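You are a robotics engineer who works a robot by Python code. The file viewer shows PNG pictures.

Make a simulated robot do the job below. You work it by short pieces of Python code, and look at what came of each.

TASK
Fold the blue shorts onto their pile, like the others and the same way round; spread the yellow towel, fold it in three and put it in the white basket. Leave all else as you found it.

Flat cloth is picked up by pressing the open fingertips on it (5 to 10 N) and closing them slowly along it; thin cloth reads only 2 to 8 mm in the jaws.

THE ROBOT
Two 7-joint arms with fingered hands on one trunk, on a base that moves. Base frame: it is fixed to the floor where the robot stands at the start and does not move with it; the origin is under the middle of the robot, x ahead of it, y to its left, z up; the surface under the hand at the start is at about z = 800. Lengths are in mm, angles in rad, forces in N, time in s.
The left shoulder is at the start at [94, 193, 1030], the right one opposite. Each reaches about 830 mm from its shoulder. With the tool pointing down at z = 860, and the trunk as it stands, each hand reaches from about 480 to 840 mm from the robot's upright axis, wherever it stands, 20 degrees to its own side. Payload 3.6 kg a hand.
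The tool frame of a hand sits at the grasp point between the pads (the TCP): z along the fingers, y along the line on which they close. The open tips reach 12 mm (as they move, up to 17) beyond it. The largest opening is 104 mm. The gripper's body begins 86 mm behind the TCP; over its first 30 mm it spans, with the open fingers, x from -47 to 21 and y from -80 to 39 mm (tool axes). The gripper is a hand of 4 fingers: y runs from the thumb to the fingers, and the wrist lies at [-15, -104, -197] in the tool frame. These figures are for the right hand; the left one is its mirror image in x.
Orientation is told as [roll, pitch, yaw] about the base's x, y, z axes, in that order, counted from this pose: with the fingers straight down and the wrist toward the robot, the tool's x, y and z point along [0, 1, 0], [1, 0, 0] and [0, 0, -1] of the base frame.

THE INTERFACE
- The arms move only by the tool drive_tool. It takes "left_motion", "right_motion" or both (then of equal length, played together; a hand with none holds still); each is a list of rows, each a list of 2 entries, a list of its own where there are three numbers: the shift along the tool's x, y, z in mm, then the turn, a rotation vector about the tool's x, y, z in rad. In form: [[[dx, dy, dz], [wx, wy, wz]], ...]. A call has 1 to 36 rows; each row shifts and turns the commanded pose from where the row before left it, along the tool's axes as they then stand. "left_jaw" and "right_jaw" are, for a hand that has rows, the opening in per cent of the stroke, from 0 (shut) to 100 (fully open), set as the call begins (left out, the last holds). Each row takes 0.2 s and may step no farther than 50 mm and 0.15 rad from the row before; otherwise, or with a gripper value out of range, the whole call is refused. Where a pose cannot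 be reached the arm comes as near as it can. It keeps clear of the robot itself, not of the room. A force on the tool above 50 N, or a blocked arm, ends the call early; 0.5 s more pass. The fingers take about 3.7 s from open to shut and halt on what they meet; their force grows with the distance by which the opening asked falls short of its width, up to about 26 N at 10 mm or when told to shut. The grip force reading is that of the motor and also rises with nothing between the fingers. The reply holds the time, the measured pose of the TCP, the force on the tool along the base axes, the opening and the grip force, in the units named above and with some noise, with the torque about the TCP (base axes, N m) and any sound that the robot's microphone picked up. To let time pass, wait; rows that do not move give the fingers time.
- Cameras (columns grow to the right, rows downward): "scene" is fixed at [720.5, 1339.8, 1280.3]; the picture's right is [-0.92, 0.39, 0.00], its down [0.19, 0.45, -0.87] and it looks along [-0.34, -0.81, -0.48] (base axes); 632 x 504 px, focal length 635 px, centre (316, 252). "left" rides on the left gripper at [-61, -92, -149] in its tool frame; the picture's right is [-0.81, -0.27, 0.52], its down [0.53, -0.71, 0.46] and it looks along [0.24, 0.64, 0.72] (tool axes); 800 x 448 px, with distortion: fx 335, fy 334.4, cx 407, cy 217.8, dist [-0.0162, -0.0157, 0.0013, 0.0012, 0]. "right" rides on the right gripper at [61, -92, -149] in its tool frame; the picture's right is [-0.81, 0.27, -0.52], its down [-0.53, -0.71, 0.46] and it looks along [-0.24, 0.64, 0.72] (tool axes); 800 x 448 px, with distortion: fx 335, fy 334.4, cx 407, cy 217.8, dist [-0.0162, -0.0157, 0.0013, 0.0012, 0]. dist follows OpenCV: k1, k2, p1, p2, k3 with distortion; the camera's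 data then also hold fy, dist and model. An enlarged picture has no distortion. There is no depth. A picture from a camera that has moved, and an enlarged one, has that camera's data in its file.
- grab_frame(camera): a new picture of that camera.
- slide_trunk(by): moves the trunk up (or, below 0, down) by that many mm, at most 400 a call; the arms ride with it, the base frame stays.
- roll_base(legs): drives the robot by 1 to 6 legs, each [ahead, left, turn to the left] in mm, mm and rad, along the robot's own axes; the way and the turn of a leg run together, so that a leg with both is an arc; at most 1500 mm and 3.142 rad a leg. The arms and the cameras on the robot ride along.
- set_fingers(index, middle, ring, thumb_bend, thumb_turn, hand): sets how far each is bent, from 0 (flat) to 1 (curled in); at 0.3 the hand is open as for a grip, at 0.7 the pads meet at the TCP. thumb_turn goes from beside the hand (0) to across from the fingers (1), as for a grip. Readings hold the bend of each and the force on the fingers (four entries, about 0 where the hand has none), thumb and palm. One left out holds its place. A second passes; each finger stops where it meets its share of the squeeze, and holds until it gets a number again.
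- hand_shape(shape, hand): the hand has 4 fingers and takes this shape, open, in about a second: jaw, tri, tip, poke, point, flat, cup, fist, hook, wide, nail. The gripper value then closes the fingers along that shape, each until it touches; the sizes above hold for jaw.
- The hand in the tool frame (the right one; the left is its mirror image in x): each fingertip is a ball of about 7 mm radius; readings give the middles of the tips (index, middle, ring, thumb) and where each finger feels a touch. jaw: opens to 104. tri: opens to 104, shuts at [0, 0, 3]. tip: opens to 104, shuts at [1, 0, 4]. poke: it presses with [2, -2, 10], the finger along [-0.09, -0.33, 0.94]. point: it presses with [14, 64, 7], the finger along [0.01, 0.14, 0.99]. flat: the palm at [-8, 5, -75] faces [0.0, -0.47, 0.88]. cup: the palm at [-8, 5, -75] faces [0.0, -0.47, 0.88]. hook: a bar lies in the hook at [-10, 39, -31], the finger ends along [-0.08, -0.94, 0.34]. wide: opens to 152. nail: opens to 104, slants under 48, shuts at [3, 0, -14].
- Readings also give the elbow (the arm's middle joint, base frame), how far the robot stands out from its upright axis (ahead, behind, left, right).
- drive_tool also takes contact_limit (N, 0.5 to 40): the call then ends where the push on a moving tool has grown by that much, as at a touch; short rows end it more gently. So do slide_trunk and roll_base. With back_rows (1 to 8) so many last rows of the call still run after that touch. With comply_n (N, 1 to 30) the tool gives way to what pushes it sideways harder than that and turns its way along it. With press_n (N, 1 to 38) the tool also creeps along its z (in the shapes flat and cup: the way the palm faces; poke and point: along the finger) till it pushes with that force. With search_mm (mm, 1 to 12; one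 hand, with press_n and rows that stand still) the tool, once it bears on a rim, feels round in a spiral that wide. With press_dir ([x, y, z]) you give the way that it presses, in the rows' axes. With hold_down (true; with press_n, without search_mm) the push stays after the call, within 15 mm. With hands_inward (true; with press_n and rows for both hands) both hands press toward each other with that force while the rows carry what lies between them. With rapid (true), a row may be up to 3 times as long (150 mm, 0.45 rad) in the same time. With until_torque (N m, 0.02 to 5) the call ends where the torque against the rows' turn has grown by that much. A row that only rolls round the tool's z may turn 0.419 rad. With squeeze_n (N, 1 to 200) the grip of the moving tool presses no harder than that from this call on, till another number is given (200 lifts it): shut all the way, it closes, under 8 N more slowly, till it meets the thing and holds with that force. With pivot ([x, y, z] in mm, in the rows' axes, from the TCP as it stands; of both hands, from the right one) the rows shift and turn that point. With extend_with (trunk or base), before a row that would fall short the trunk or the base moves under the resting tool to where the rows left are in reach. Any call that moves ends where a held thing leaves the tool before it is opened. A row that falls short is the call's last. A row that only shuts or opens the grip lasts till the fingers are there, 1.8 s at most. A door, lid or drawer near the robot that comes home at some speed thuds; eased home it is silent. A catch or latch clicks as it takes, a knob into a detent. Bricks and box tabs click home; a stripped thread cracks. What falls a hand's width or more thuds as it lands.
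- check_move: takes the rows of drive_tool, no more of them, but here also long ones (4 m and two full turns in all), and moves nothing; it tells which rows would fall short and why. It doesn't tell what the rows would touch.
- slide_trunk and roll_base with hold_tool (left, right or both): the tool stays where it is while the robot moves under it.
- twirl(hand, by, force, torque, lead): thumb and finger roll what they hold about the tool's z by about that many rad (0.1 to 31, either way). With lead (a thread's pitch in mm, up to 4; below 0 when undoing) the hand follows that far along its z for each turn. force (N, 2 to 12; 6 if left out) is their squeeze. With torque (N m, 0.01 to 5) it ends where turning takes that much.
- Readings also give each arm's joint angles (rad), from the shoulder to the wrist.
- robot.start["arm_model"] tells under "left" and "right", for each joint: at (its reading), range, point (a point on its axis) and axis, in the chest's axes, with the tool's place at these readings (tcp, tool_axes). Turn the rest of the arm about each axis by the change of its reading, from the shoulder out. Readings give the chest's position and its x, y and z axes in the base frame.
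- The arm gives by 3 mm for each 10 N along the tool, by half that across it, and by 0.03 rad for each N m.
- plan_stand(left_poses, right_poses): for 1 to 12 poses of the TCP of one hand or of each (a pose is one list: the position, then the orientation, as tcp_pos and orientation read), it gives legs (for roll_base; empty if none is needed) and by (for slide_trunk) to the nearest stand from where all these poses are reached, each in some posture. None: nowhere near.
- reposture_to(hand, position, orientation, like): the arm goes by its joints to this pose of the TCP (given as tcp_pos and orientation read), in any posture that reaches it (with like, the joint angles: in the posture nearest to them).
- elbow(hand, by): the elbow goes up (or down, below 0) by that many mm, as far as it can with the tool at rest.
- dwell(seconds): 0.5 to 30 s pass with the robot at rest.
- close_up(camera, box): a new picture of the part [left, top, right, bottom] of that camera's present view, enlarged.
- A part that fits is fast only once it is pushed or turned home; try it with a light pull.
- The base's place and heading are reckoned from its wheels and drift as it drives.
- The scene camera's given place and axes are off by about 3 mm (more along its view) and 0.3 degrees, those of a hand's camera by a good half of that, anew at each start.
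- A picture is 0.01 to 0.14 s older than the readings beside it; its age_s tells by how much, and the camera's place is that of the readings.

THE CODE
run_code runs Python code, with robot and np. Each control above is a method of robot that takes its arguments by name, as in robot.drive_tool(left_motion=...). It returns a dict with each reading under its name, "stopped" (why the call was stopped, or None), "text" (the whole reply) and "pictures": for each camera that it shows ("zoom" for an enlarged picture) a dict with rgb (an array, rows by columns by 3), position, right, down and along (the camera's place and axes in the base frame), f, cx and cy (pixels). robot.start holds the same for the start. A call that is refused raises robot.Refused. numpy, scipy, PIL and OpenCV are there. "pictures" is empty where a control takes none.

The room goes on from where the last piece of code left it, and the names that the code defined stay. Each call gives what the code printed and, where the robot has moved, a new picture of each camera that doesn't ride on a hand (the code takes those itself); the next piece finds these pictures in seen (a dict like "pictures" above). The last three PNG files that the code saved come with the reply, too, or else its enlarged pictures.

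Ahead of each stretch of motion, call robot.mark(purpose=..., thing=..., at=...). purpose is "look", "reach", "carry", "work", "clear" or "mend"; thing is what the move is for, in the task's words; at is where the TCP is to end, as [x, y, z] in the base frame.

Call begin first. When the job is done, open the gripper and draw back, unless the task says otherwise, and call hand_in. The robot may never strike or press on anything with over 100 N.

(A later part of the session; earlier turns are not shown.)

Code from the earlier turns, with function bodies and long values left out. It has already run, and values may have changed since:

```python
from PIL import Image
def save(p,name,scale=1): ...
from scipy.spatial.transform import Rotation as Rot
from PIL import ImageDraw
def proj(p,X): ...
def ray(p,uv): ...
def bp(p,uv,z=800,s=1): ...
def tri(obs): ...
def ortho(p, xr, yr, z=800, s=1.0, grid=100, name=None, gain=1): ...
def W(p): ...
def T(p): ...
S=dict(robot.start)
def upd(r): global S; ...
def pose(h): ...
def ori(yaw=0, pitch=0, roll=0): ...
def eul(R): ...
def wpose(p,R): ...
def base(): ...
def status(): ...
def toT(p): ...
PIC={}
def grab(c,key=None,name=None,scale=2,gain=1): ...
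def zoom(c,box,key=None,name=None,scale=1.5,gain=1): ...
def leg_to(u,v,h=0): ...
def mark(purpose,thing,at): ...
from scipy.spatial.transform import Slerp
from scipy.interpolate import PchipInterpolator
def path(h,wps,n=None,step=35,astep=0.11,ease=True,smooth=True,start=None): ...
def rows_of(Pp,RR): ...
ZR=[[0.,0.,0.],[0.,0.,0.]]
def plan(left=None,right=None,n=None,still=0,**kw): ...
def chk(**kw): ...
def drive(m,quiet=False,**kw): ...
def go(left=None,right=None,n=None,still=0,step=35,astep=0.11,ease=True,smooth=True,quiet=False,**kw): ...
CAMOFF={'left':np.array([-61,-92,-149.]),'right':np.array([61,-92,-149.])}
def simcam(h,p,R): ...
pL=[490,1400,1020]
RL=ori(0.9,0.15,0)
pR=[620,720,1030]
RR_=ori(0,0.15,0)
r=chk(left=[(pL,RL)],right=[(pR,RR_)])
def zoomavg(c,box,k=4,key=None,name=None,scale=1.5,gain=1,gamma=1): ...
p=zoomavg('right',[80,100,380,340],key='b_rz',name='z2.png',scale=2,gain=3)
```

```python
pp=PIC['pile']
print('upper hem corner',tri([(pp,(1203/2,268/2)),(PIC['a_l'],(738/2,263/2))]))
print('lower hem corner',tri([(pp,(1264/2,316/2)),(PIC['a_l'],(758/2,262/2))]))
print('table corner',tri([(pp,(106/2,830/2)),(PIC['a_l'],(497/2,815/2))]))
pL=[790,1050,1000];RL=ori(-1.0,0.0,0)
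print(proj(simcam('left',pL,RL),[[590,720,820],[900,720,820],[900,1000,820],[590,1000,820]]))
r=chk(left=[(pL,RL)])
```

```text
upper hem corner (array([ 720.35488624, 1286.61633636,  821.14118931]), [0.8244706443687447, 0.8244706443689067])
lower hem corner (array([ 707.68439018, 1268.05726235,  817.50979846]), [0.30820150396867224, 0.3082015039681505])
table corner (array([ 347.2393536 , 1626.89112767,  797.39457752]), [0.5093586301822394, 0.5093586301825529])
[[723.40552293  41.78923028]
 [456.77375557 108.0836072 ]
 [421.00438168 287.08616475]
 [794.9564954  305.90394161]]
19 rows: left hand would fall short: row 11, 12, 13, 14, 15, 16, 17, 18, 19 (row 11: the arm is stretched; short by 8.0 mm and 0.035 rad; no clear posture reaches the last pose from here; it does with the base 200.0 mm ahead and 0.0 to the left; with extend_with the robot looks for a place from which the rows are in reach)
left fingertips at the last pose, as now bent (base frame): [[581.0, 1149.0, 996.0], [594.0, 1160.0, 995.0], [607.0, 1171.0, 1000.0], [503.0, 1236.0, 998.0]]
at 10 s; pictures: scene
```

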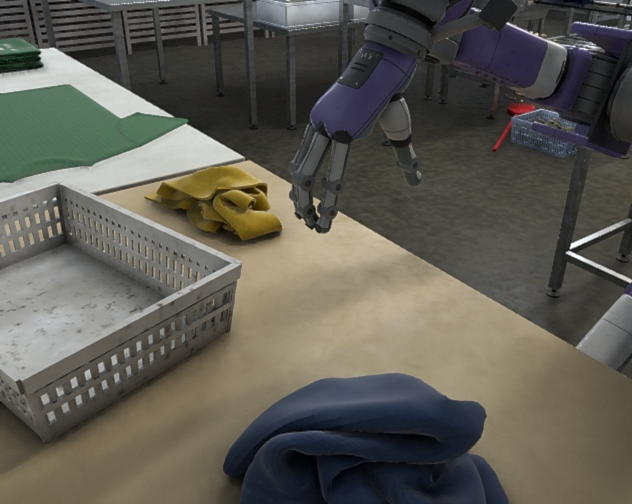

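```python
for pL,RL in [([700,1010,950],ori(-0.8,-0.1,0)),([670,1030,950],ori(-0.7,-0.1,0)),([650,1040,950],ori(-0.6,-0.1,0))]:
    print(np.round(proj(simcam('left',pL,RL),[[590,720,820],[900,720,820],[900,1000,820],[590,1000,820],[780,850,850]])).tolist())
    r=chk(left=[(pL,RL)])
    if 'every row' in r['text']:
        mark('reach','blue shorts',pL)
        go(left=[(pL,RL)])
        grab('left','c_l','l.png',gain=2)
        break
```

```text
[[711.0, 73.0], [438.0, 113.0], [350.0, 284.0], [672.0, 392.0], [468.0, 168.0]]
18 rows: every row is in reach
left fingertips at the last pose, as now bent (base frame): [[510.0, 1099.0, 952.0], [520.0, 1112.0, 951.0], [530.0, 1126.0, 955.0], [416.0, 1168.0, 941.0]]
t 13.9 stopped None base [-2.68120e+01  7.79453e+02  2.20000e-02] trunk [-258.0, 278.0]
left [ 698.5 1008.8  949.6] rpy [ 0.007 -0.101 -0.81 ] F [ 0.1 -0.   0.2] w 103.6 gf 0.0 ff [0.0, 0.1, 0.0, 0.0, 0.0, 0.0] elb [ 356. 1082. 1026.] q [ 2.1   0.38 -0.51  0.67  1.15 -1.5  -0.74]
right [ 619.5  720.6 1030. ] rpy [0.    0.148 0.003] F [ 0.1  0.2 -0.2] w 103.6 gf 0.1 ff [0.0, 0.0, 0.0, 0.0, 0.1, 0.1] elb [ 353.  511. 1143.] q [ 2.58  0.36 -1.5   1.18 -1.69  1.56 -2.31]
at 14 s; pictures: scene, l.png
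```

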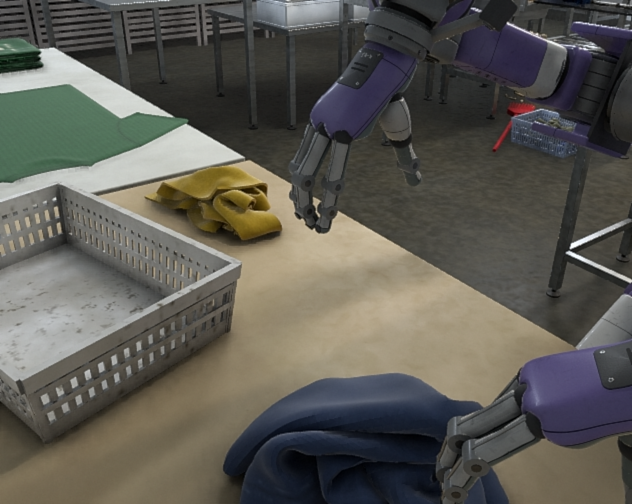

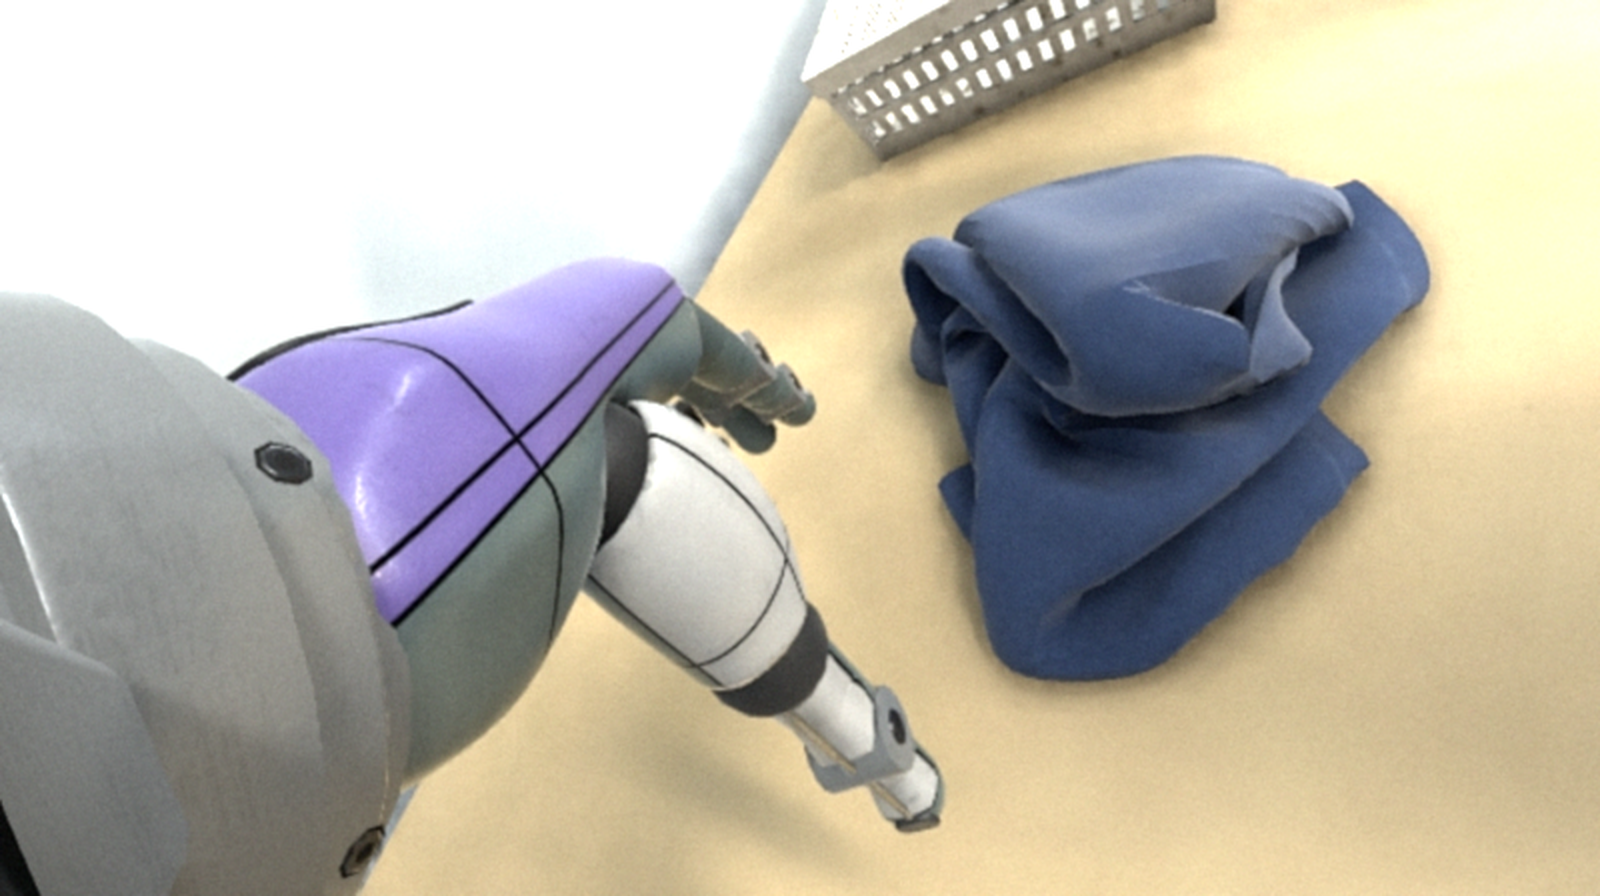

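```python
p=zoomavg('left',[430,65,740,350],key='c_lz',name='z1.png',scale=2,gain=2.8)
p=zoomavg('left',[430,100,600,290],key='c_lz2',name='z2.png',scale=2,gain=3.5)
p=zoomavg('left',[550,75,730,250],key='c_lz3',name='z3.png',scale=2,gain=3)
```

```text
at 14 s; pictures: z1.png, z2.png, z3.png
```

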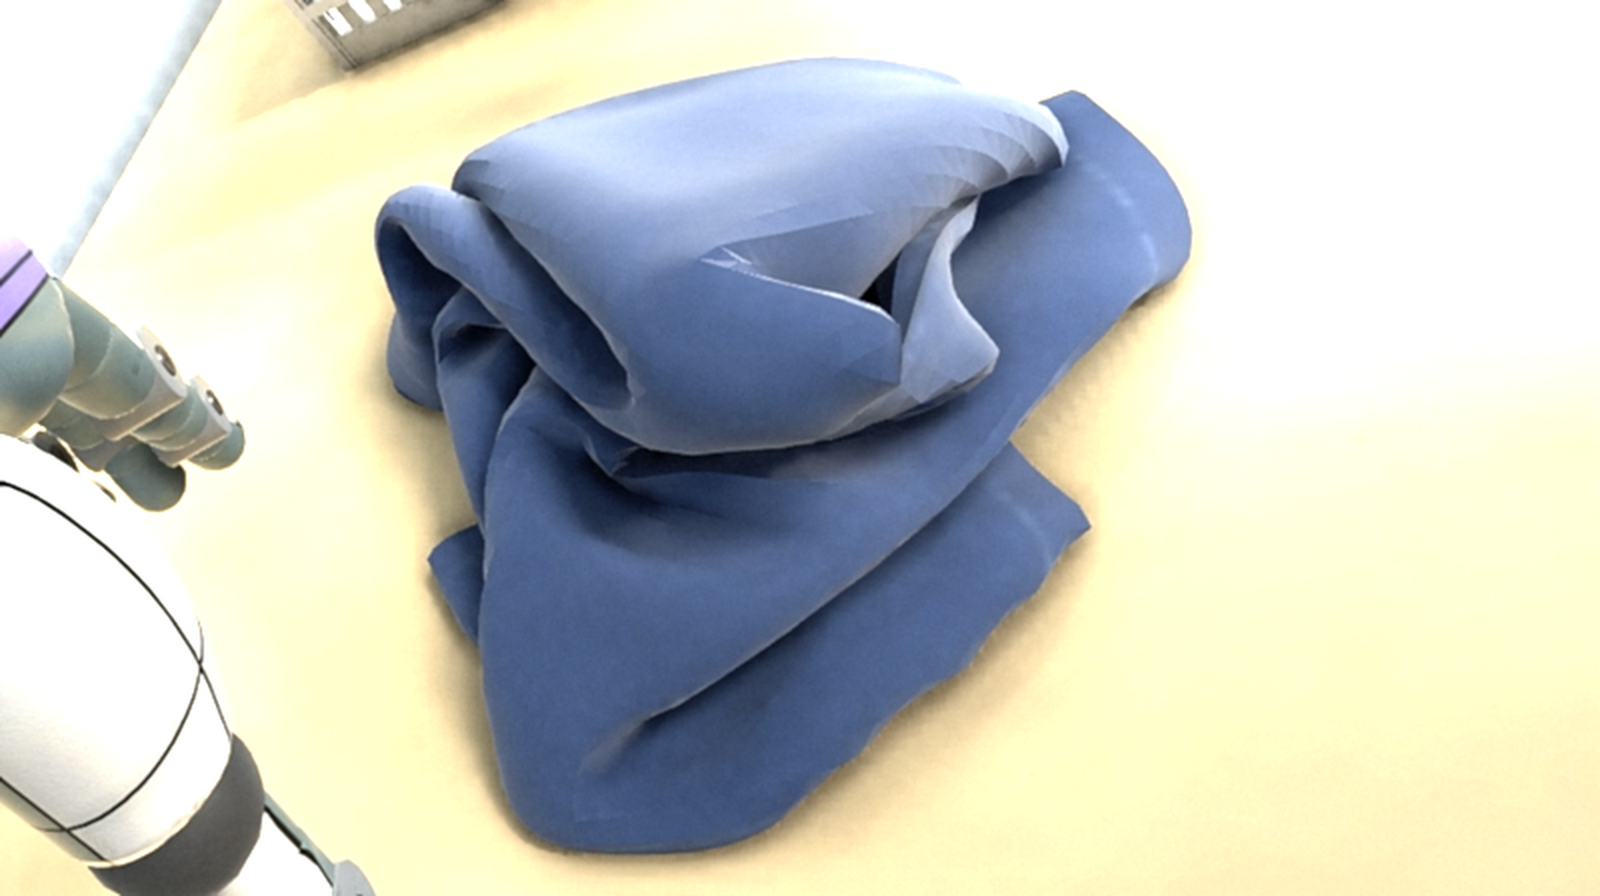

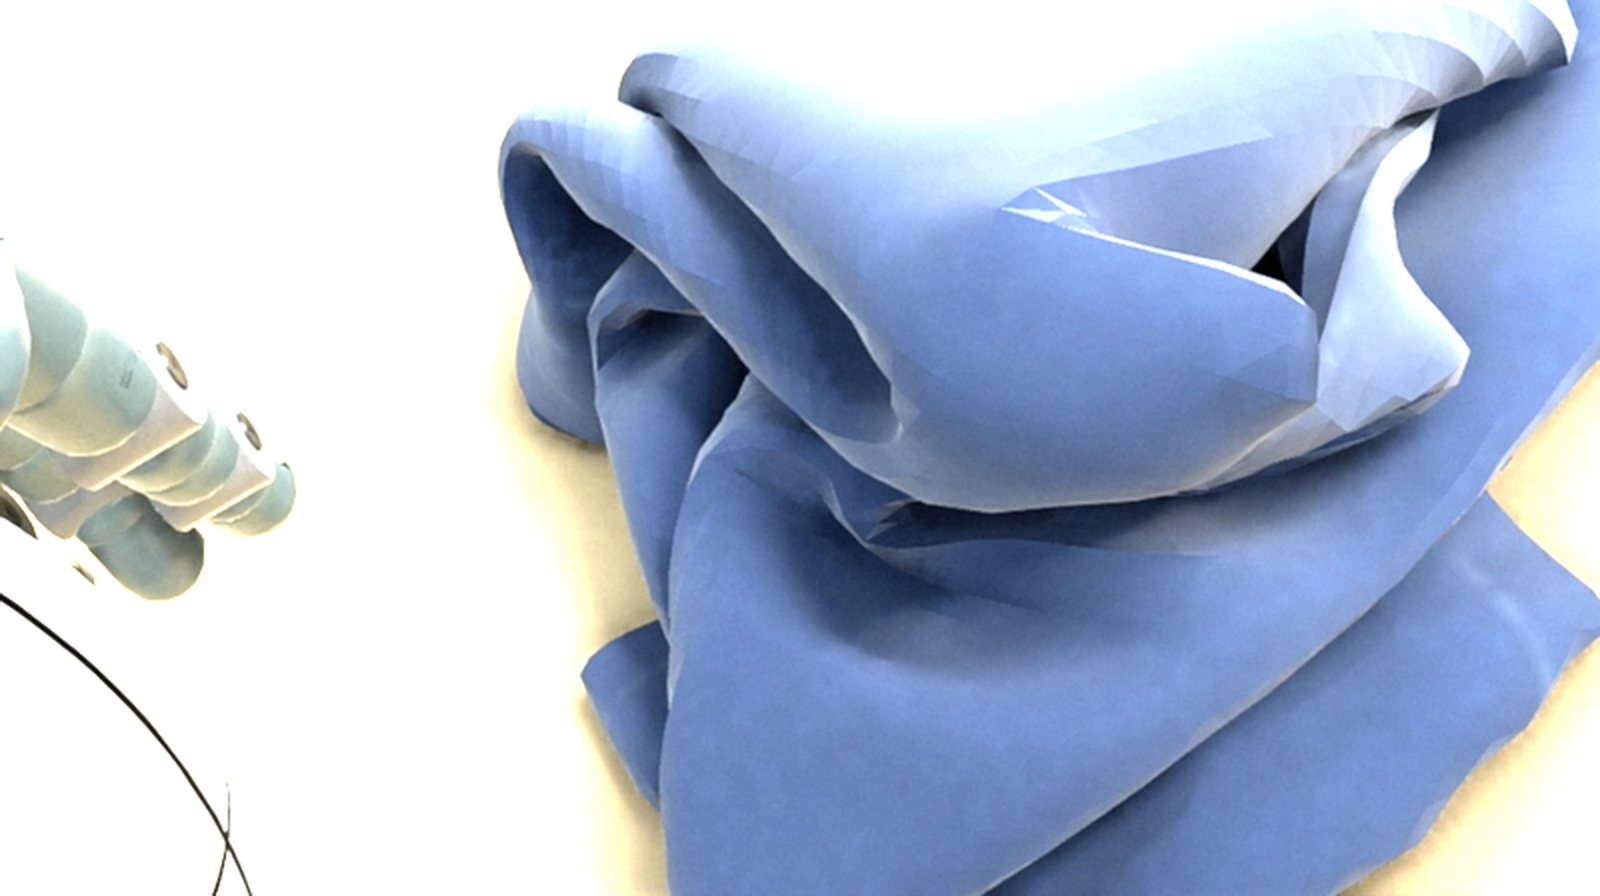

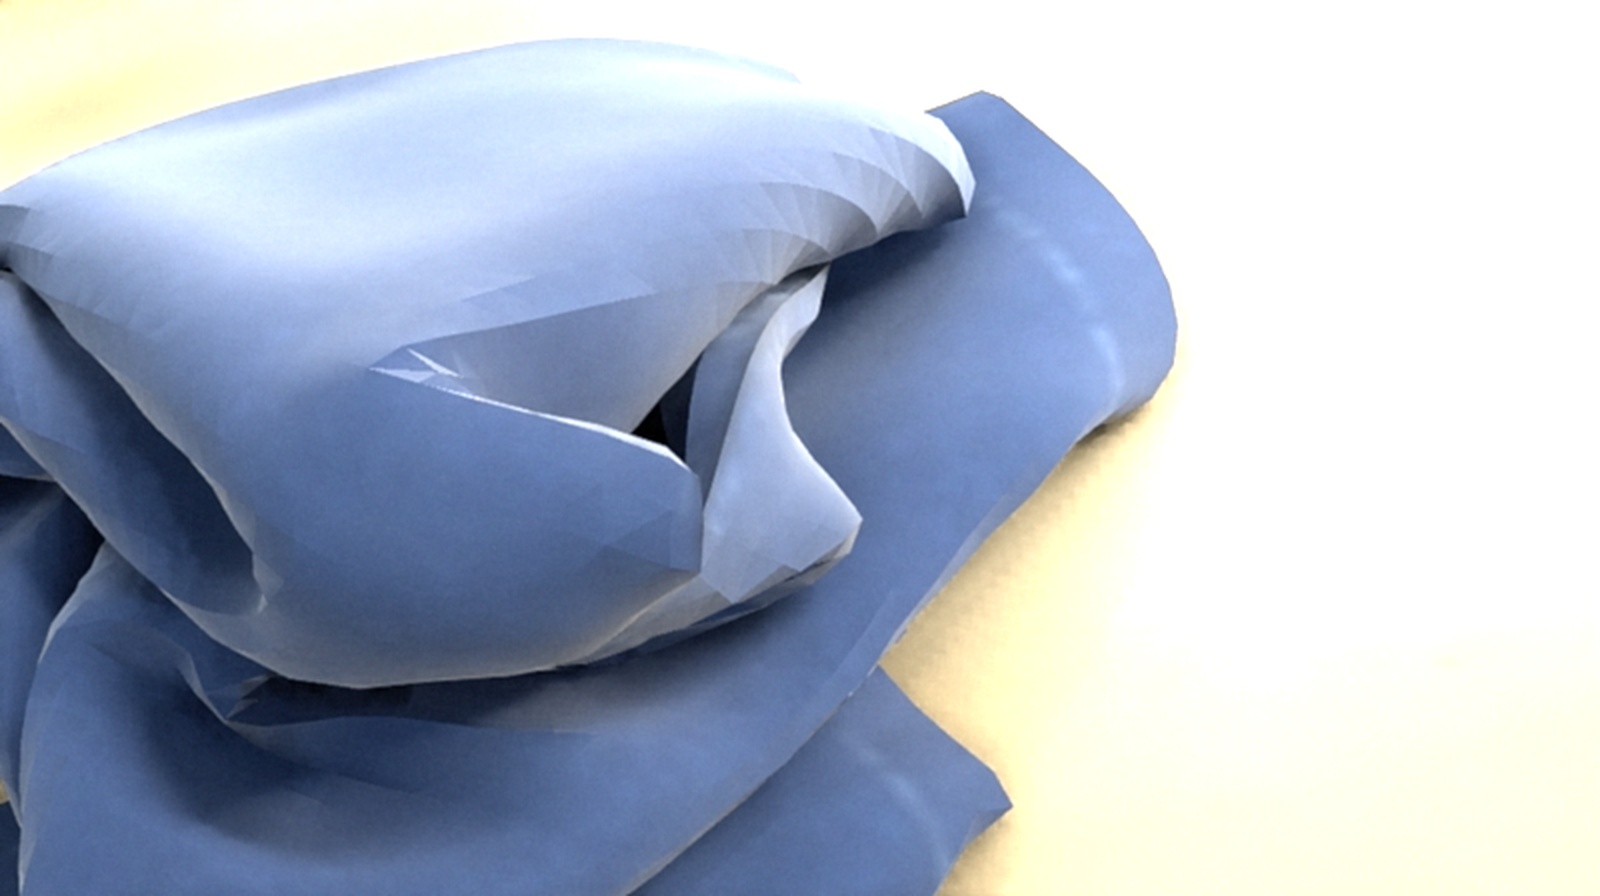

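```python
def tr(k1,a,k2,b,s1=2,s2=2):
    X,e=tri([(PIC[k1],(a[0]/s1,a[1]/s1)),(PIC[k2],(b[0]/s2,b[1]/s2))]); return np.round(X).tolist(),round(e[0],1)
for n,a,b in [('a',(520,622),(1090,527)),('b',(1066,825),(1075,92)),('e',(810,111),(428,560)),('d',(483,384),(900,385)),('crotch',(665,290),(700,260)),('c fold',(960,770),(1062,160)),('tip',(680,580),(998,352)),('tip2',(570,405),(890,315)),('far roll',(1170,131),(405,188))]:
    print(n,tr('b_rz',a,'c_lz',b))
for z in (820,850,870): print('c corner',bp(PIC['b_rz'],(1190,735),z,2))
print(tri([(PIC['b_rz'],(1190/2,735/2)),(PIC['start_scene'],(448,398))]))
ortho(PIC['b_rz'],(540,940),(650,1050),z=830,s=2.2,grid=50,name='o1.png')
ortho(PIC['c_lz'],(540,940),(650,1050),z=830,s=2.2,grid=50,name='o2.png')
p=zoomavg('scene',[215,360,450,504],key='c_s',name='z3.png',scale=2,gain=3)
```

```text
a ([593.0, 880.0, 802.0], 0.0)
b ([609.0, 728.0, 807.0], 0.3)
e ([768.0, 917.0, 809.0], 0.2)
d ([622.0, 896.0, 886.0], 0.1)
crotch ([658.0, 877.0, 907.0], 4.1)
c fold ([608.0, 763.0, 813.0], 0.2)
tip ([614.0, 850.0, 835.0], 0.7)
tip2 ([626.0, 880.0, 889.0], 0.0)
far roll ([781.0, 814.0, 887.0], 2.9)
c corner [646.51169171 709.6081291  820.        ]
c corner [638.66004684 715.30316421 850.        ]
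c corner [633.42561693 719.09985429 870.        ]
(array([611.51700038, 769.64479191, 843.50100623]), [60.19980952797025, 60.19980952797039])
at 14 s; pictures: o1.png, o2.png, z3.png
```

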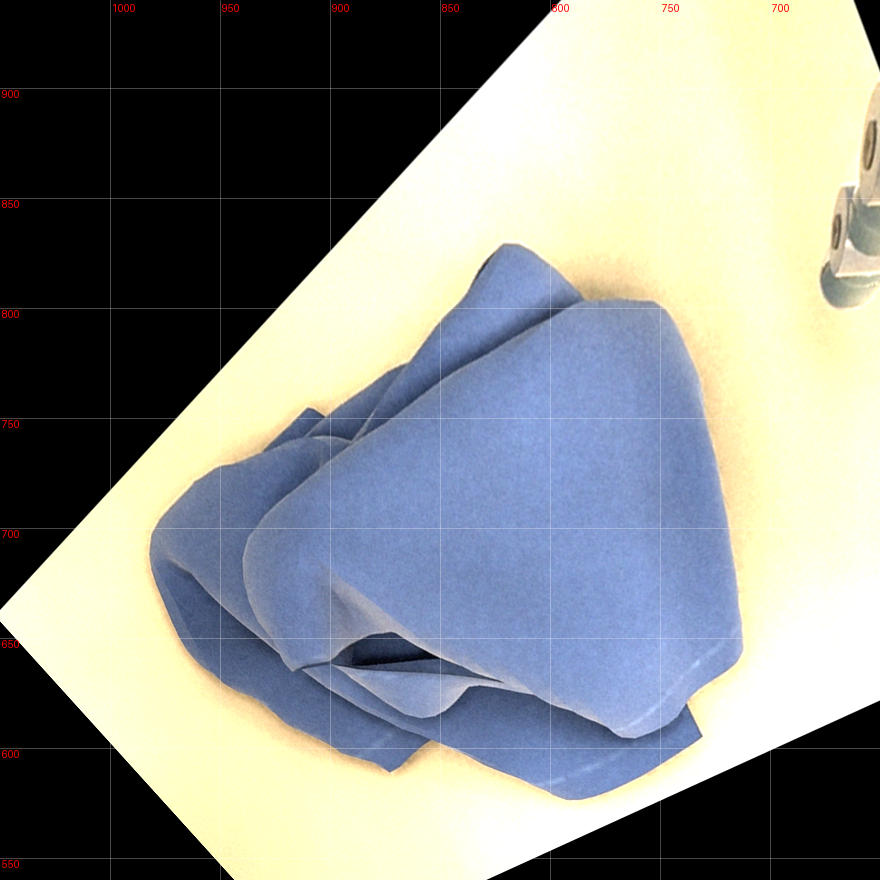

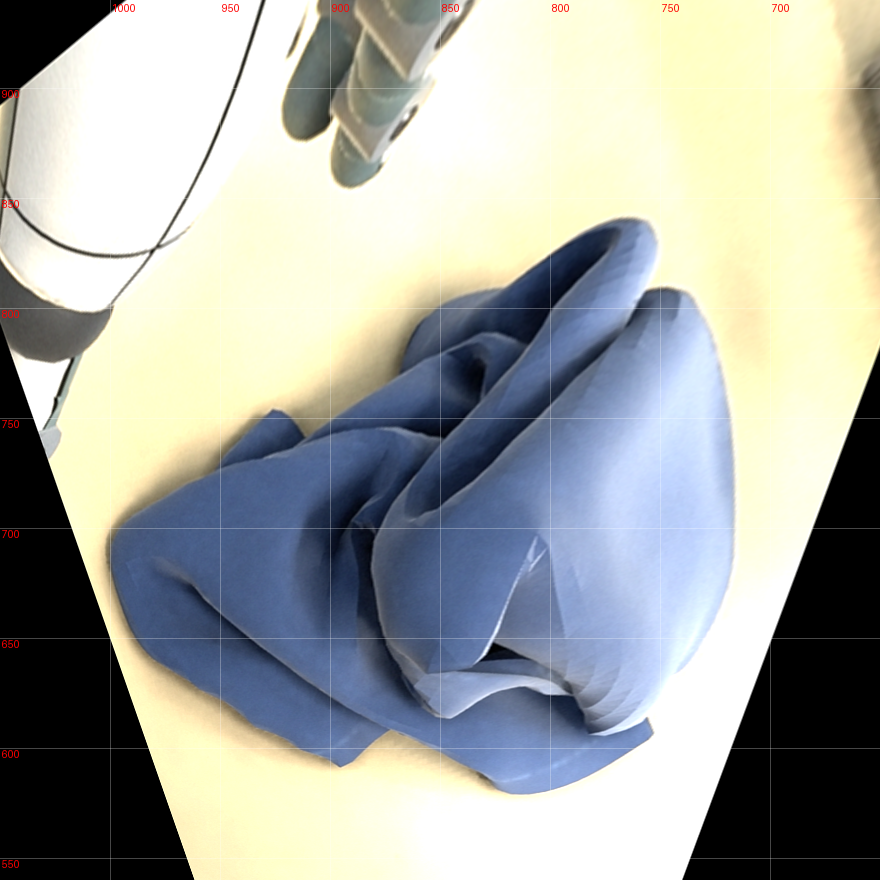

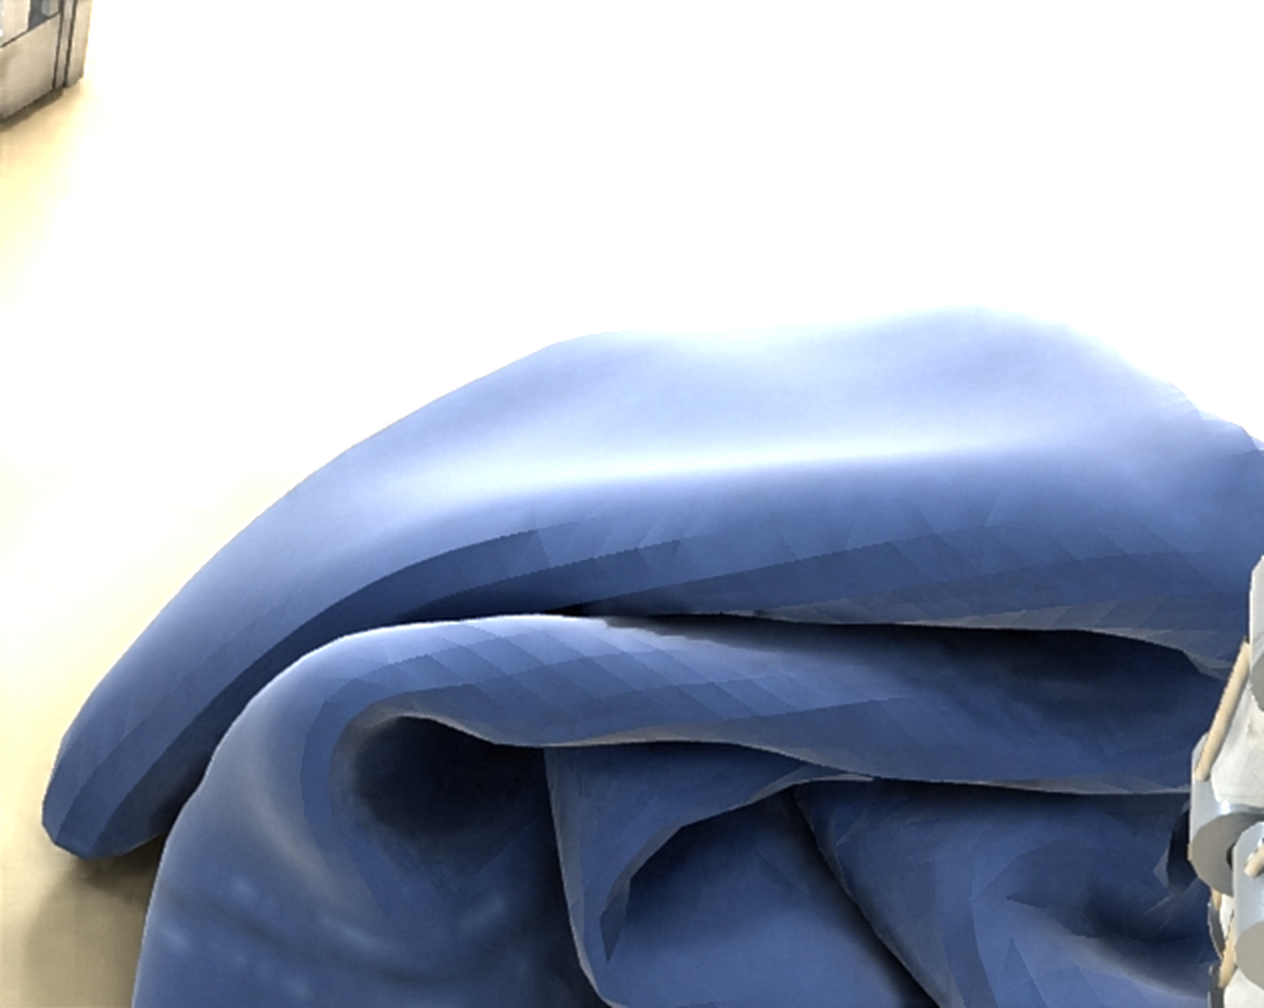

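```python
p=zoomavg('scene',[230,420,350,504],key='c_s2',name='z1.png',scale=2,gain=3.5)
p=zoomavg('left',[455,220,520,285],key='c_lz4',name='z2.png',scale=1.5,gain=3.5)
p=zoomavg('right',[195,110,350,170],key='c_rz',name='z3.png',scale=2,gain=3.5,k=8)
```

```text
at 14 s; pictures: z1.png, z2.png, z3.png
```

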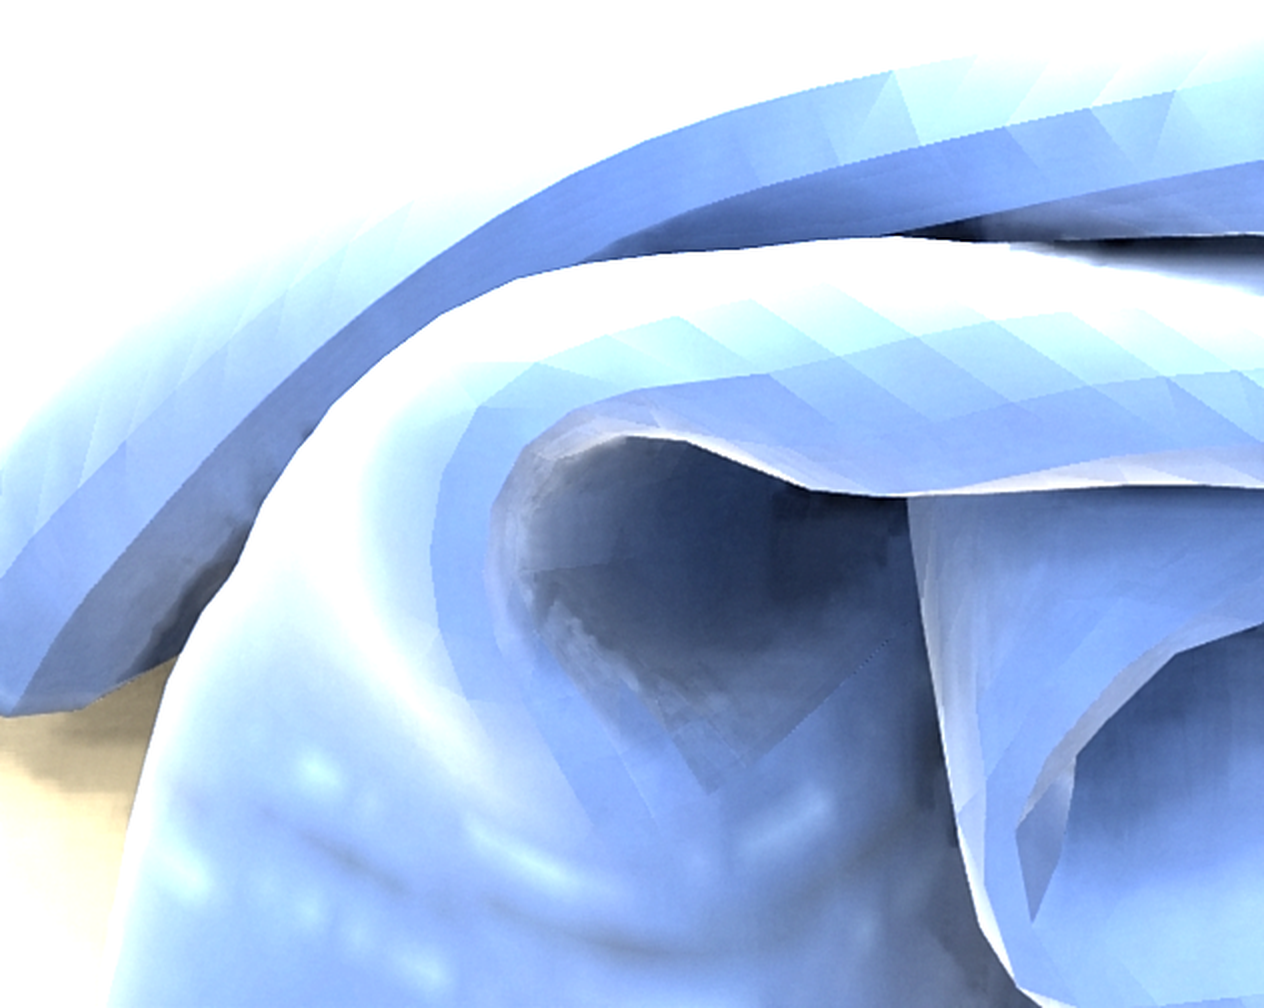

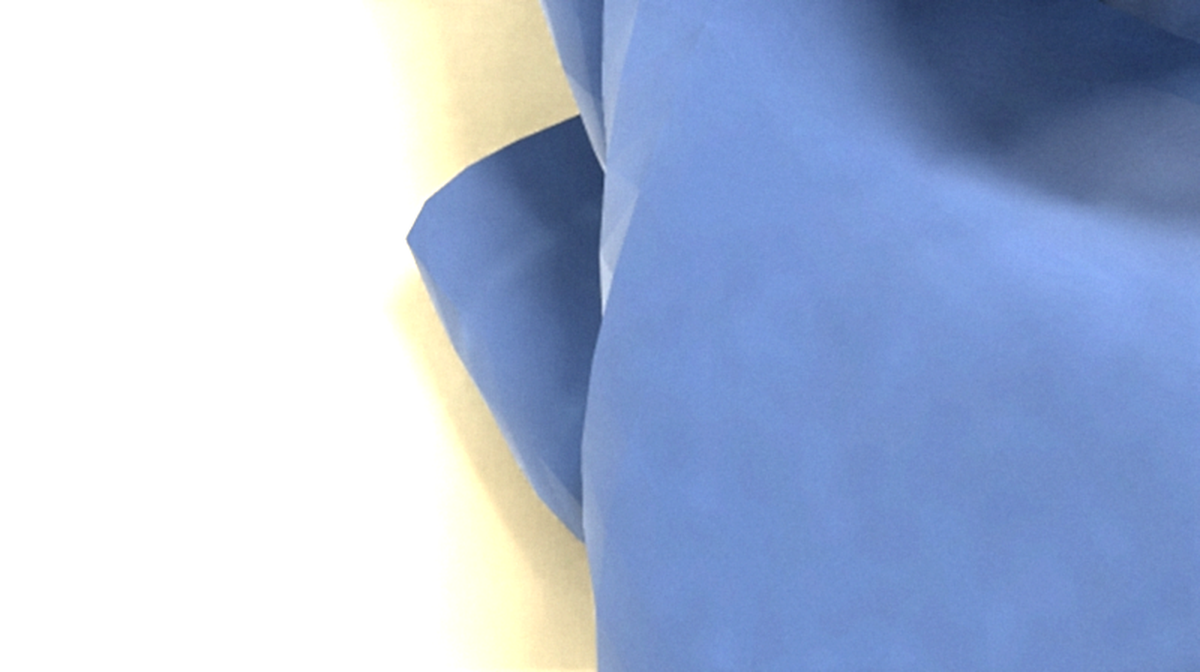

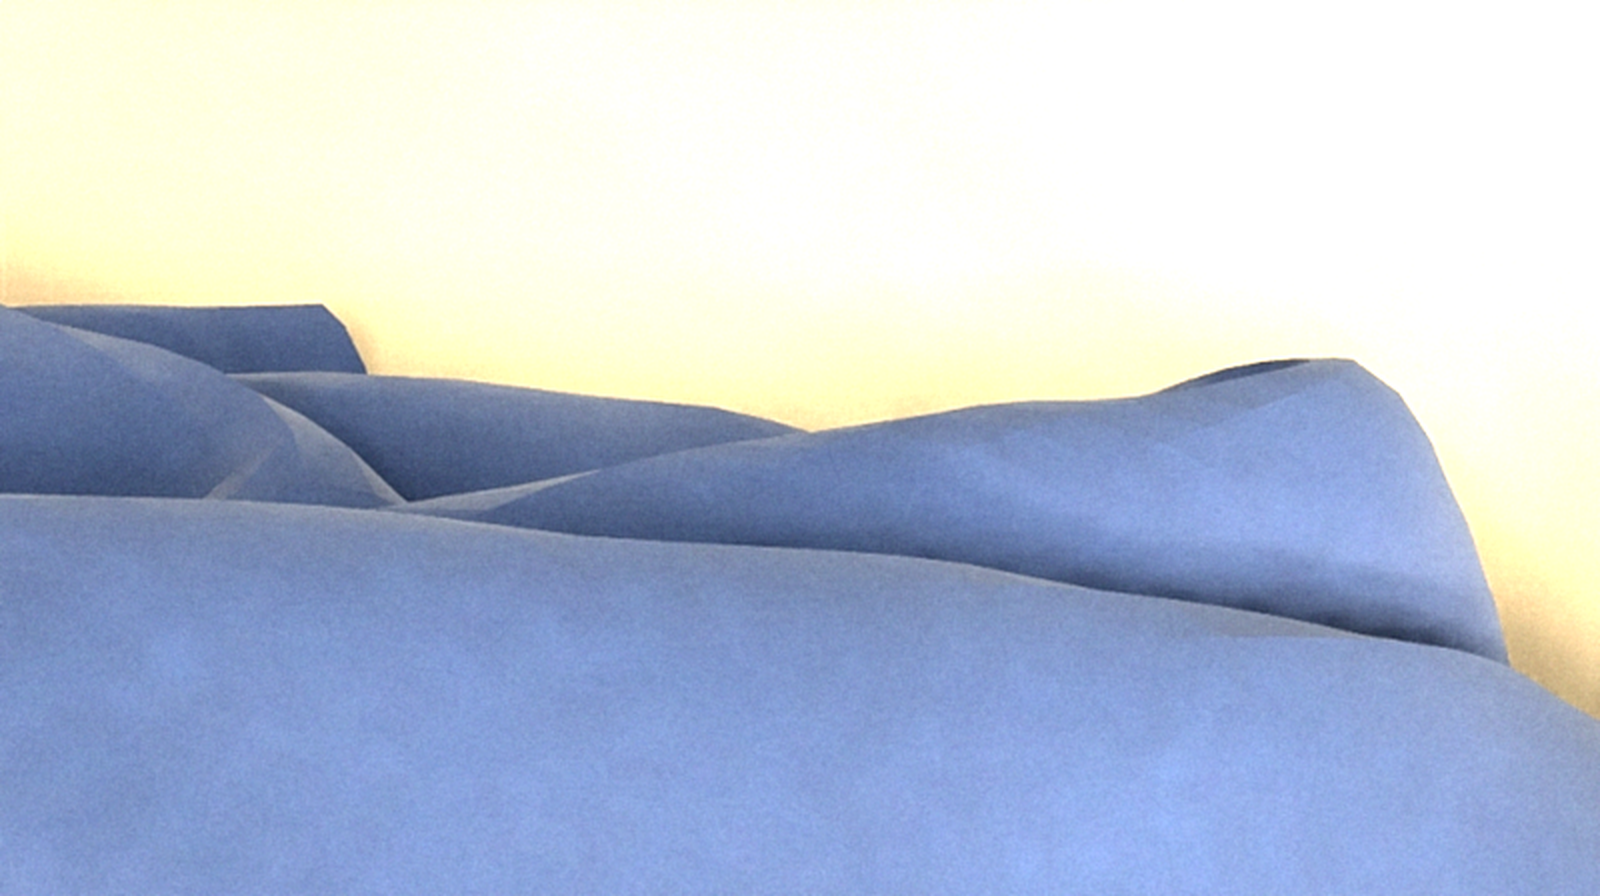

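```python
pR=[680,725,915];RR_=ori(0.35,0,0)
r=chk(right=[(pR,RR_),([685,732,810],RR_)])
if 'every row' in r['text']:
    mark('reach','blue shorts',[685,732,810])
    go(right=[(pR,RR_)],right_jaw=65)
    grab('right','d_r','r.png',gain=2.5)
    p=zoomavg('right',[130,60,470,400],key='d_rz',name='z1.png',scale=2,gain=3)
```

```text
9 rows: every row is in reach
right fingertips at the last pose, as now bent (base frame): [[557.0, 898.0, 807.0], [567.0, 884.0, 806.0], [576.0, 869.0, 810.0], [461.0, 830.0, 808.0]]
t 15.6 stopped None base [-2.68120e+01  7.79453e+02  2.20000e-02] trunk [-258.0, 278.0]
left [ 698.2 1009.   948.8] rpy [ 0.005 -0.1   -0.807] F [0.3 0.2 0.2] w 103.6 gf 0.1 ff [0.0, 0.0, 0.0, 0.0, 0.0, 0.0] elb [ 356. 1082. 1026.] q [ 2.1   0.38 -0.51  0.67  1.15 -1.5  -0.73]
right [679.7 724.4 914.9] rpy [-0.002  0.004  0.345] F [-0.3 -0.1 -0.1] w 67.3 gf 0.0 ff [0.0, 0.0, 0.0, 0.0, 0.0, 0.0] elb [ 368.  492. 1069.] q [ 2.33  0.42 -1.51  1.19 -1.8   1.14 -2.64]
at 16 s; pictures: scene, r.png, z1.png
```

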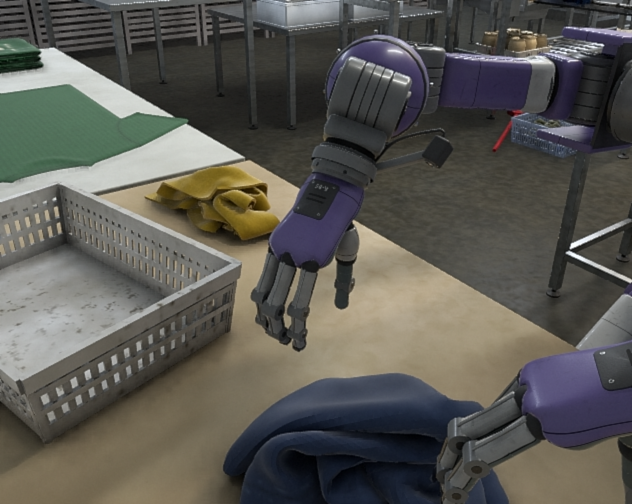

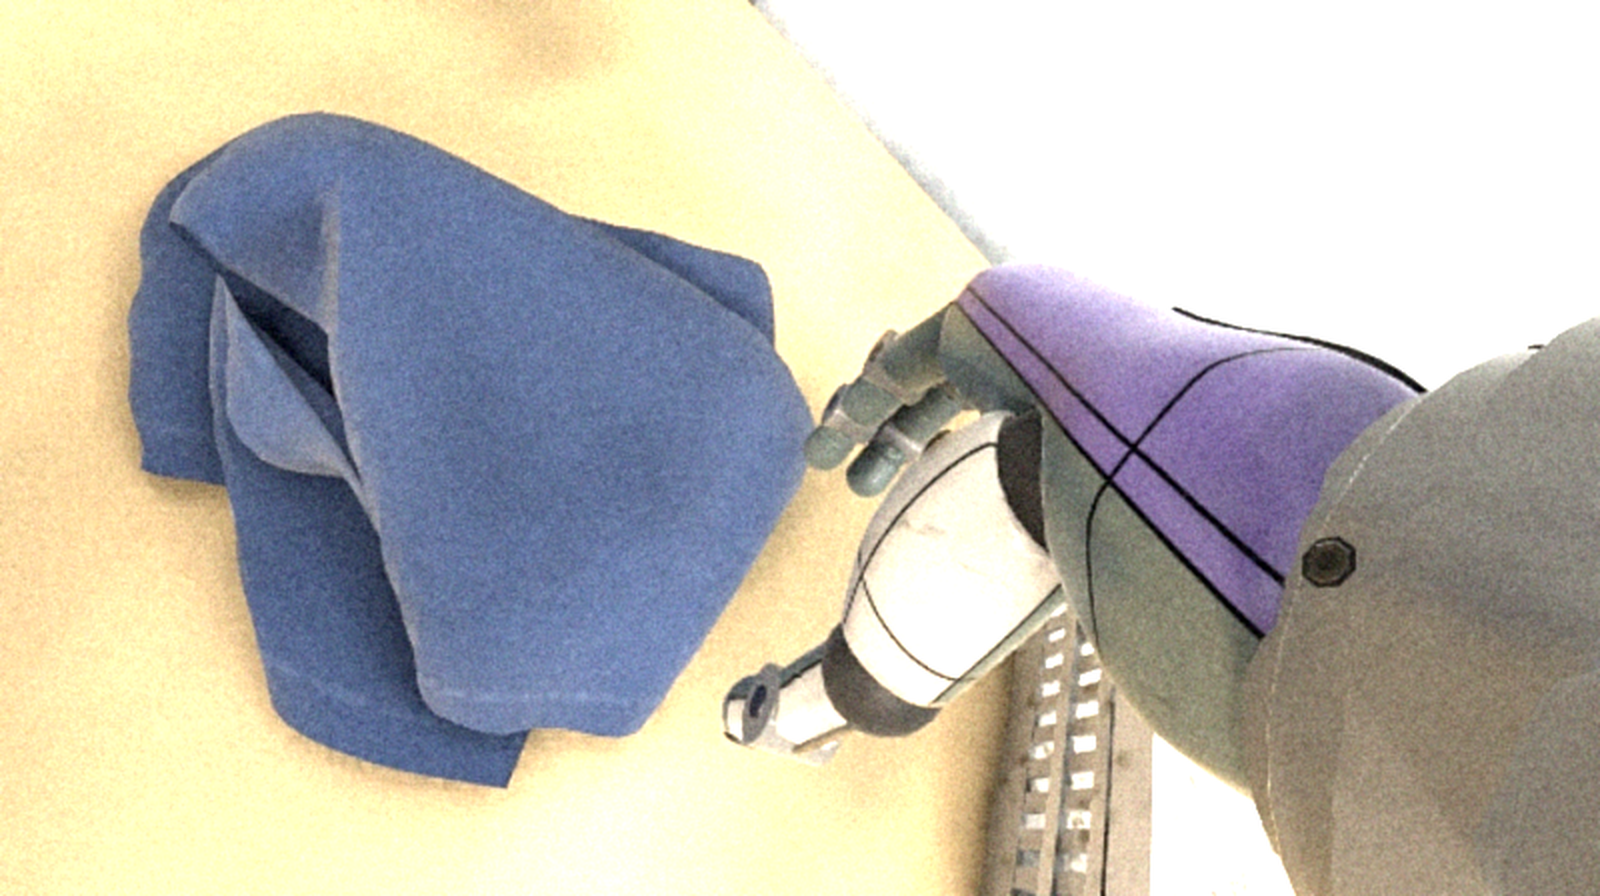

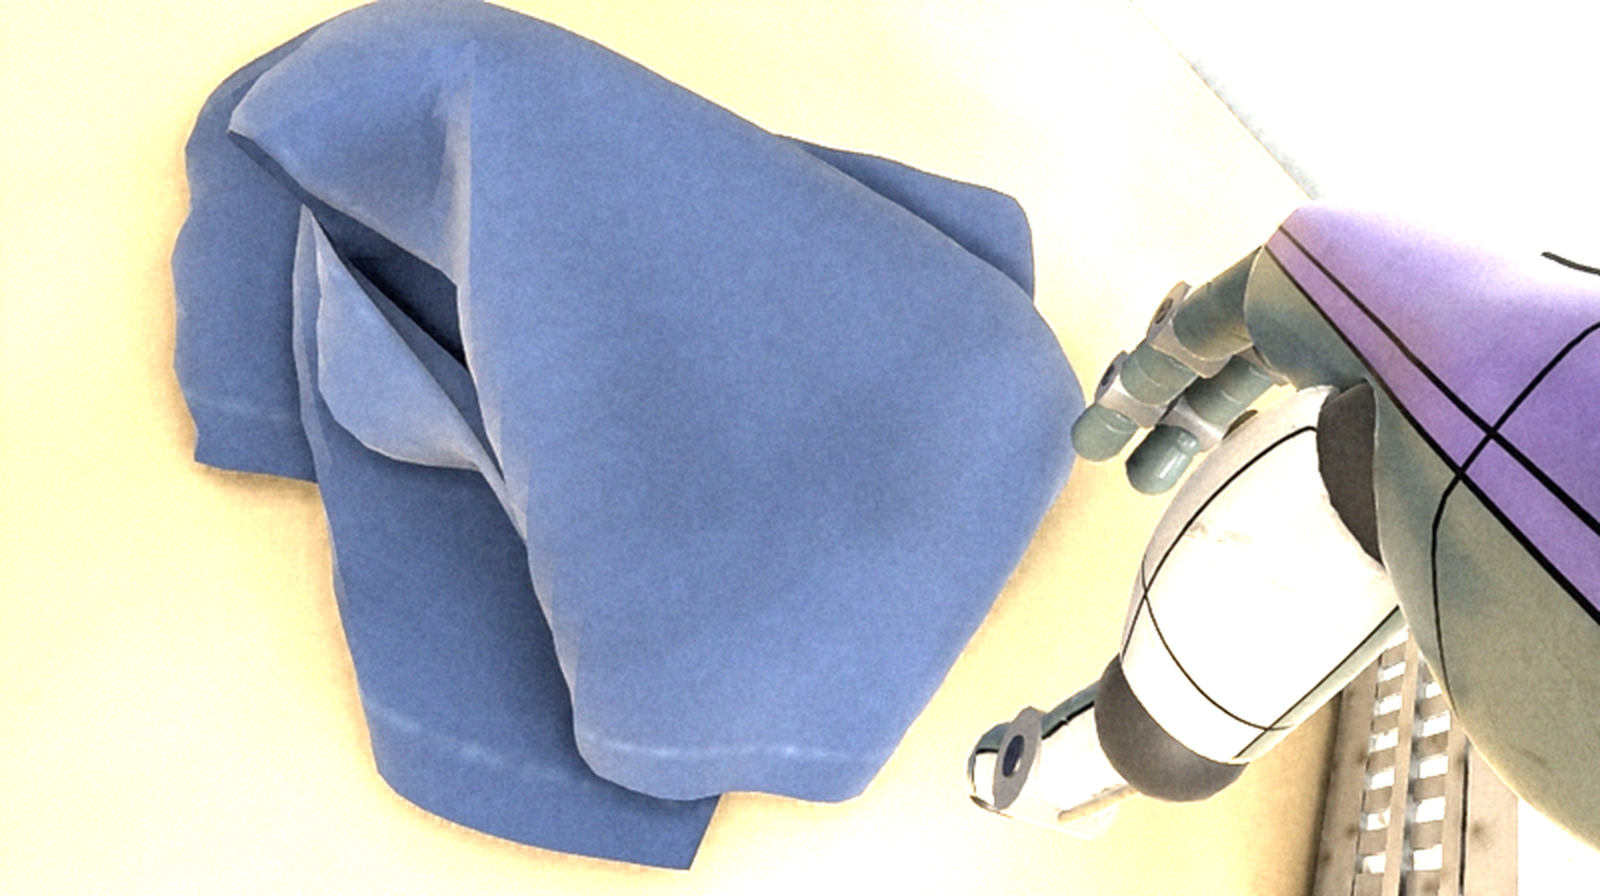

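```python
print(tr('b_rz',(1186,738),'d_rz',(858,798)), tr('b_rz',(1066,825),'d_rz',(692,868)), tr('b_rz',(520,622),'d_rz',(196,463)))
def tips(h):
    p,R=pose(h); return np.array([p+R@np.array(t) for t in S[h+'_fingertips']])
print(S['right_fingertips'])
def draw(p,pts,name,scale=2,col=(255,0,0)):
    I=Image.fromarray(p['rgb']).resize((p['rgb'].shape[1]*scale,p['rgb'].shape[0]*scale),Image.LANCZOS);D=ImageDraw.Draw(I)
    for q in proj(p,np.array(pts,float))*scale:
        if np.isfinite(q).all(): D.ellipse([q[0]-6,q[1]-6,q[0]+6,q[1]+6],outline=col,width=2)
    I.save(name)
g=np.array([680,738,812]);Rg=ori(0.35)
draw(PIC['d_rz'],[g+Rg@np.array(t) for t in S['right_fingertips']],'z1.png')
```

```text
([637.0, 716.0, 851.0], 0.3) ([606.0, 731.0, 830.0], 0.6) ([592.0, 878.0, 810.0], 0.1)
[[5.7, 39.3, 4.0], [-11.6, 41.5, 4.7], [-27.0, 41.4, -0.3], [-0.2, -40.7, 3.1]]
at 16 s; pictures: z1.png
```

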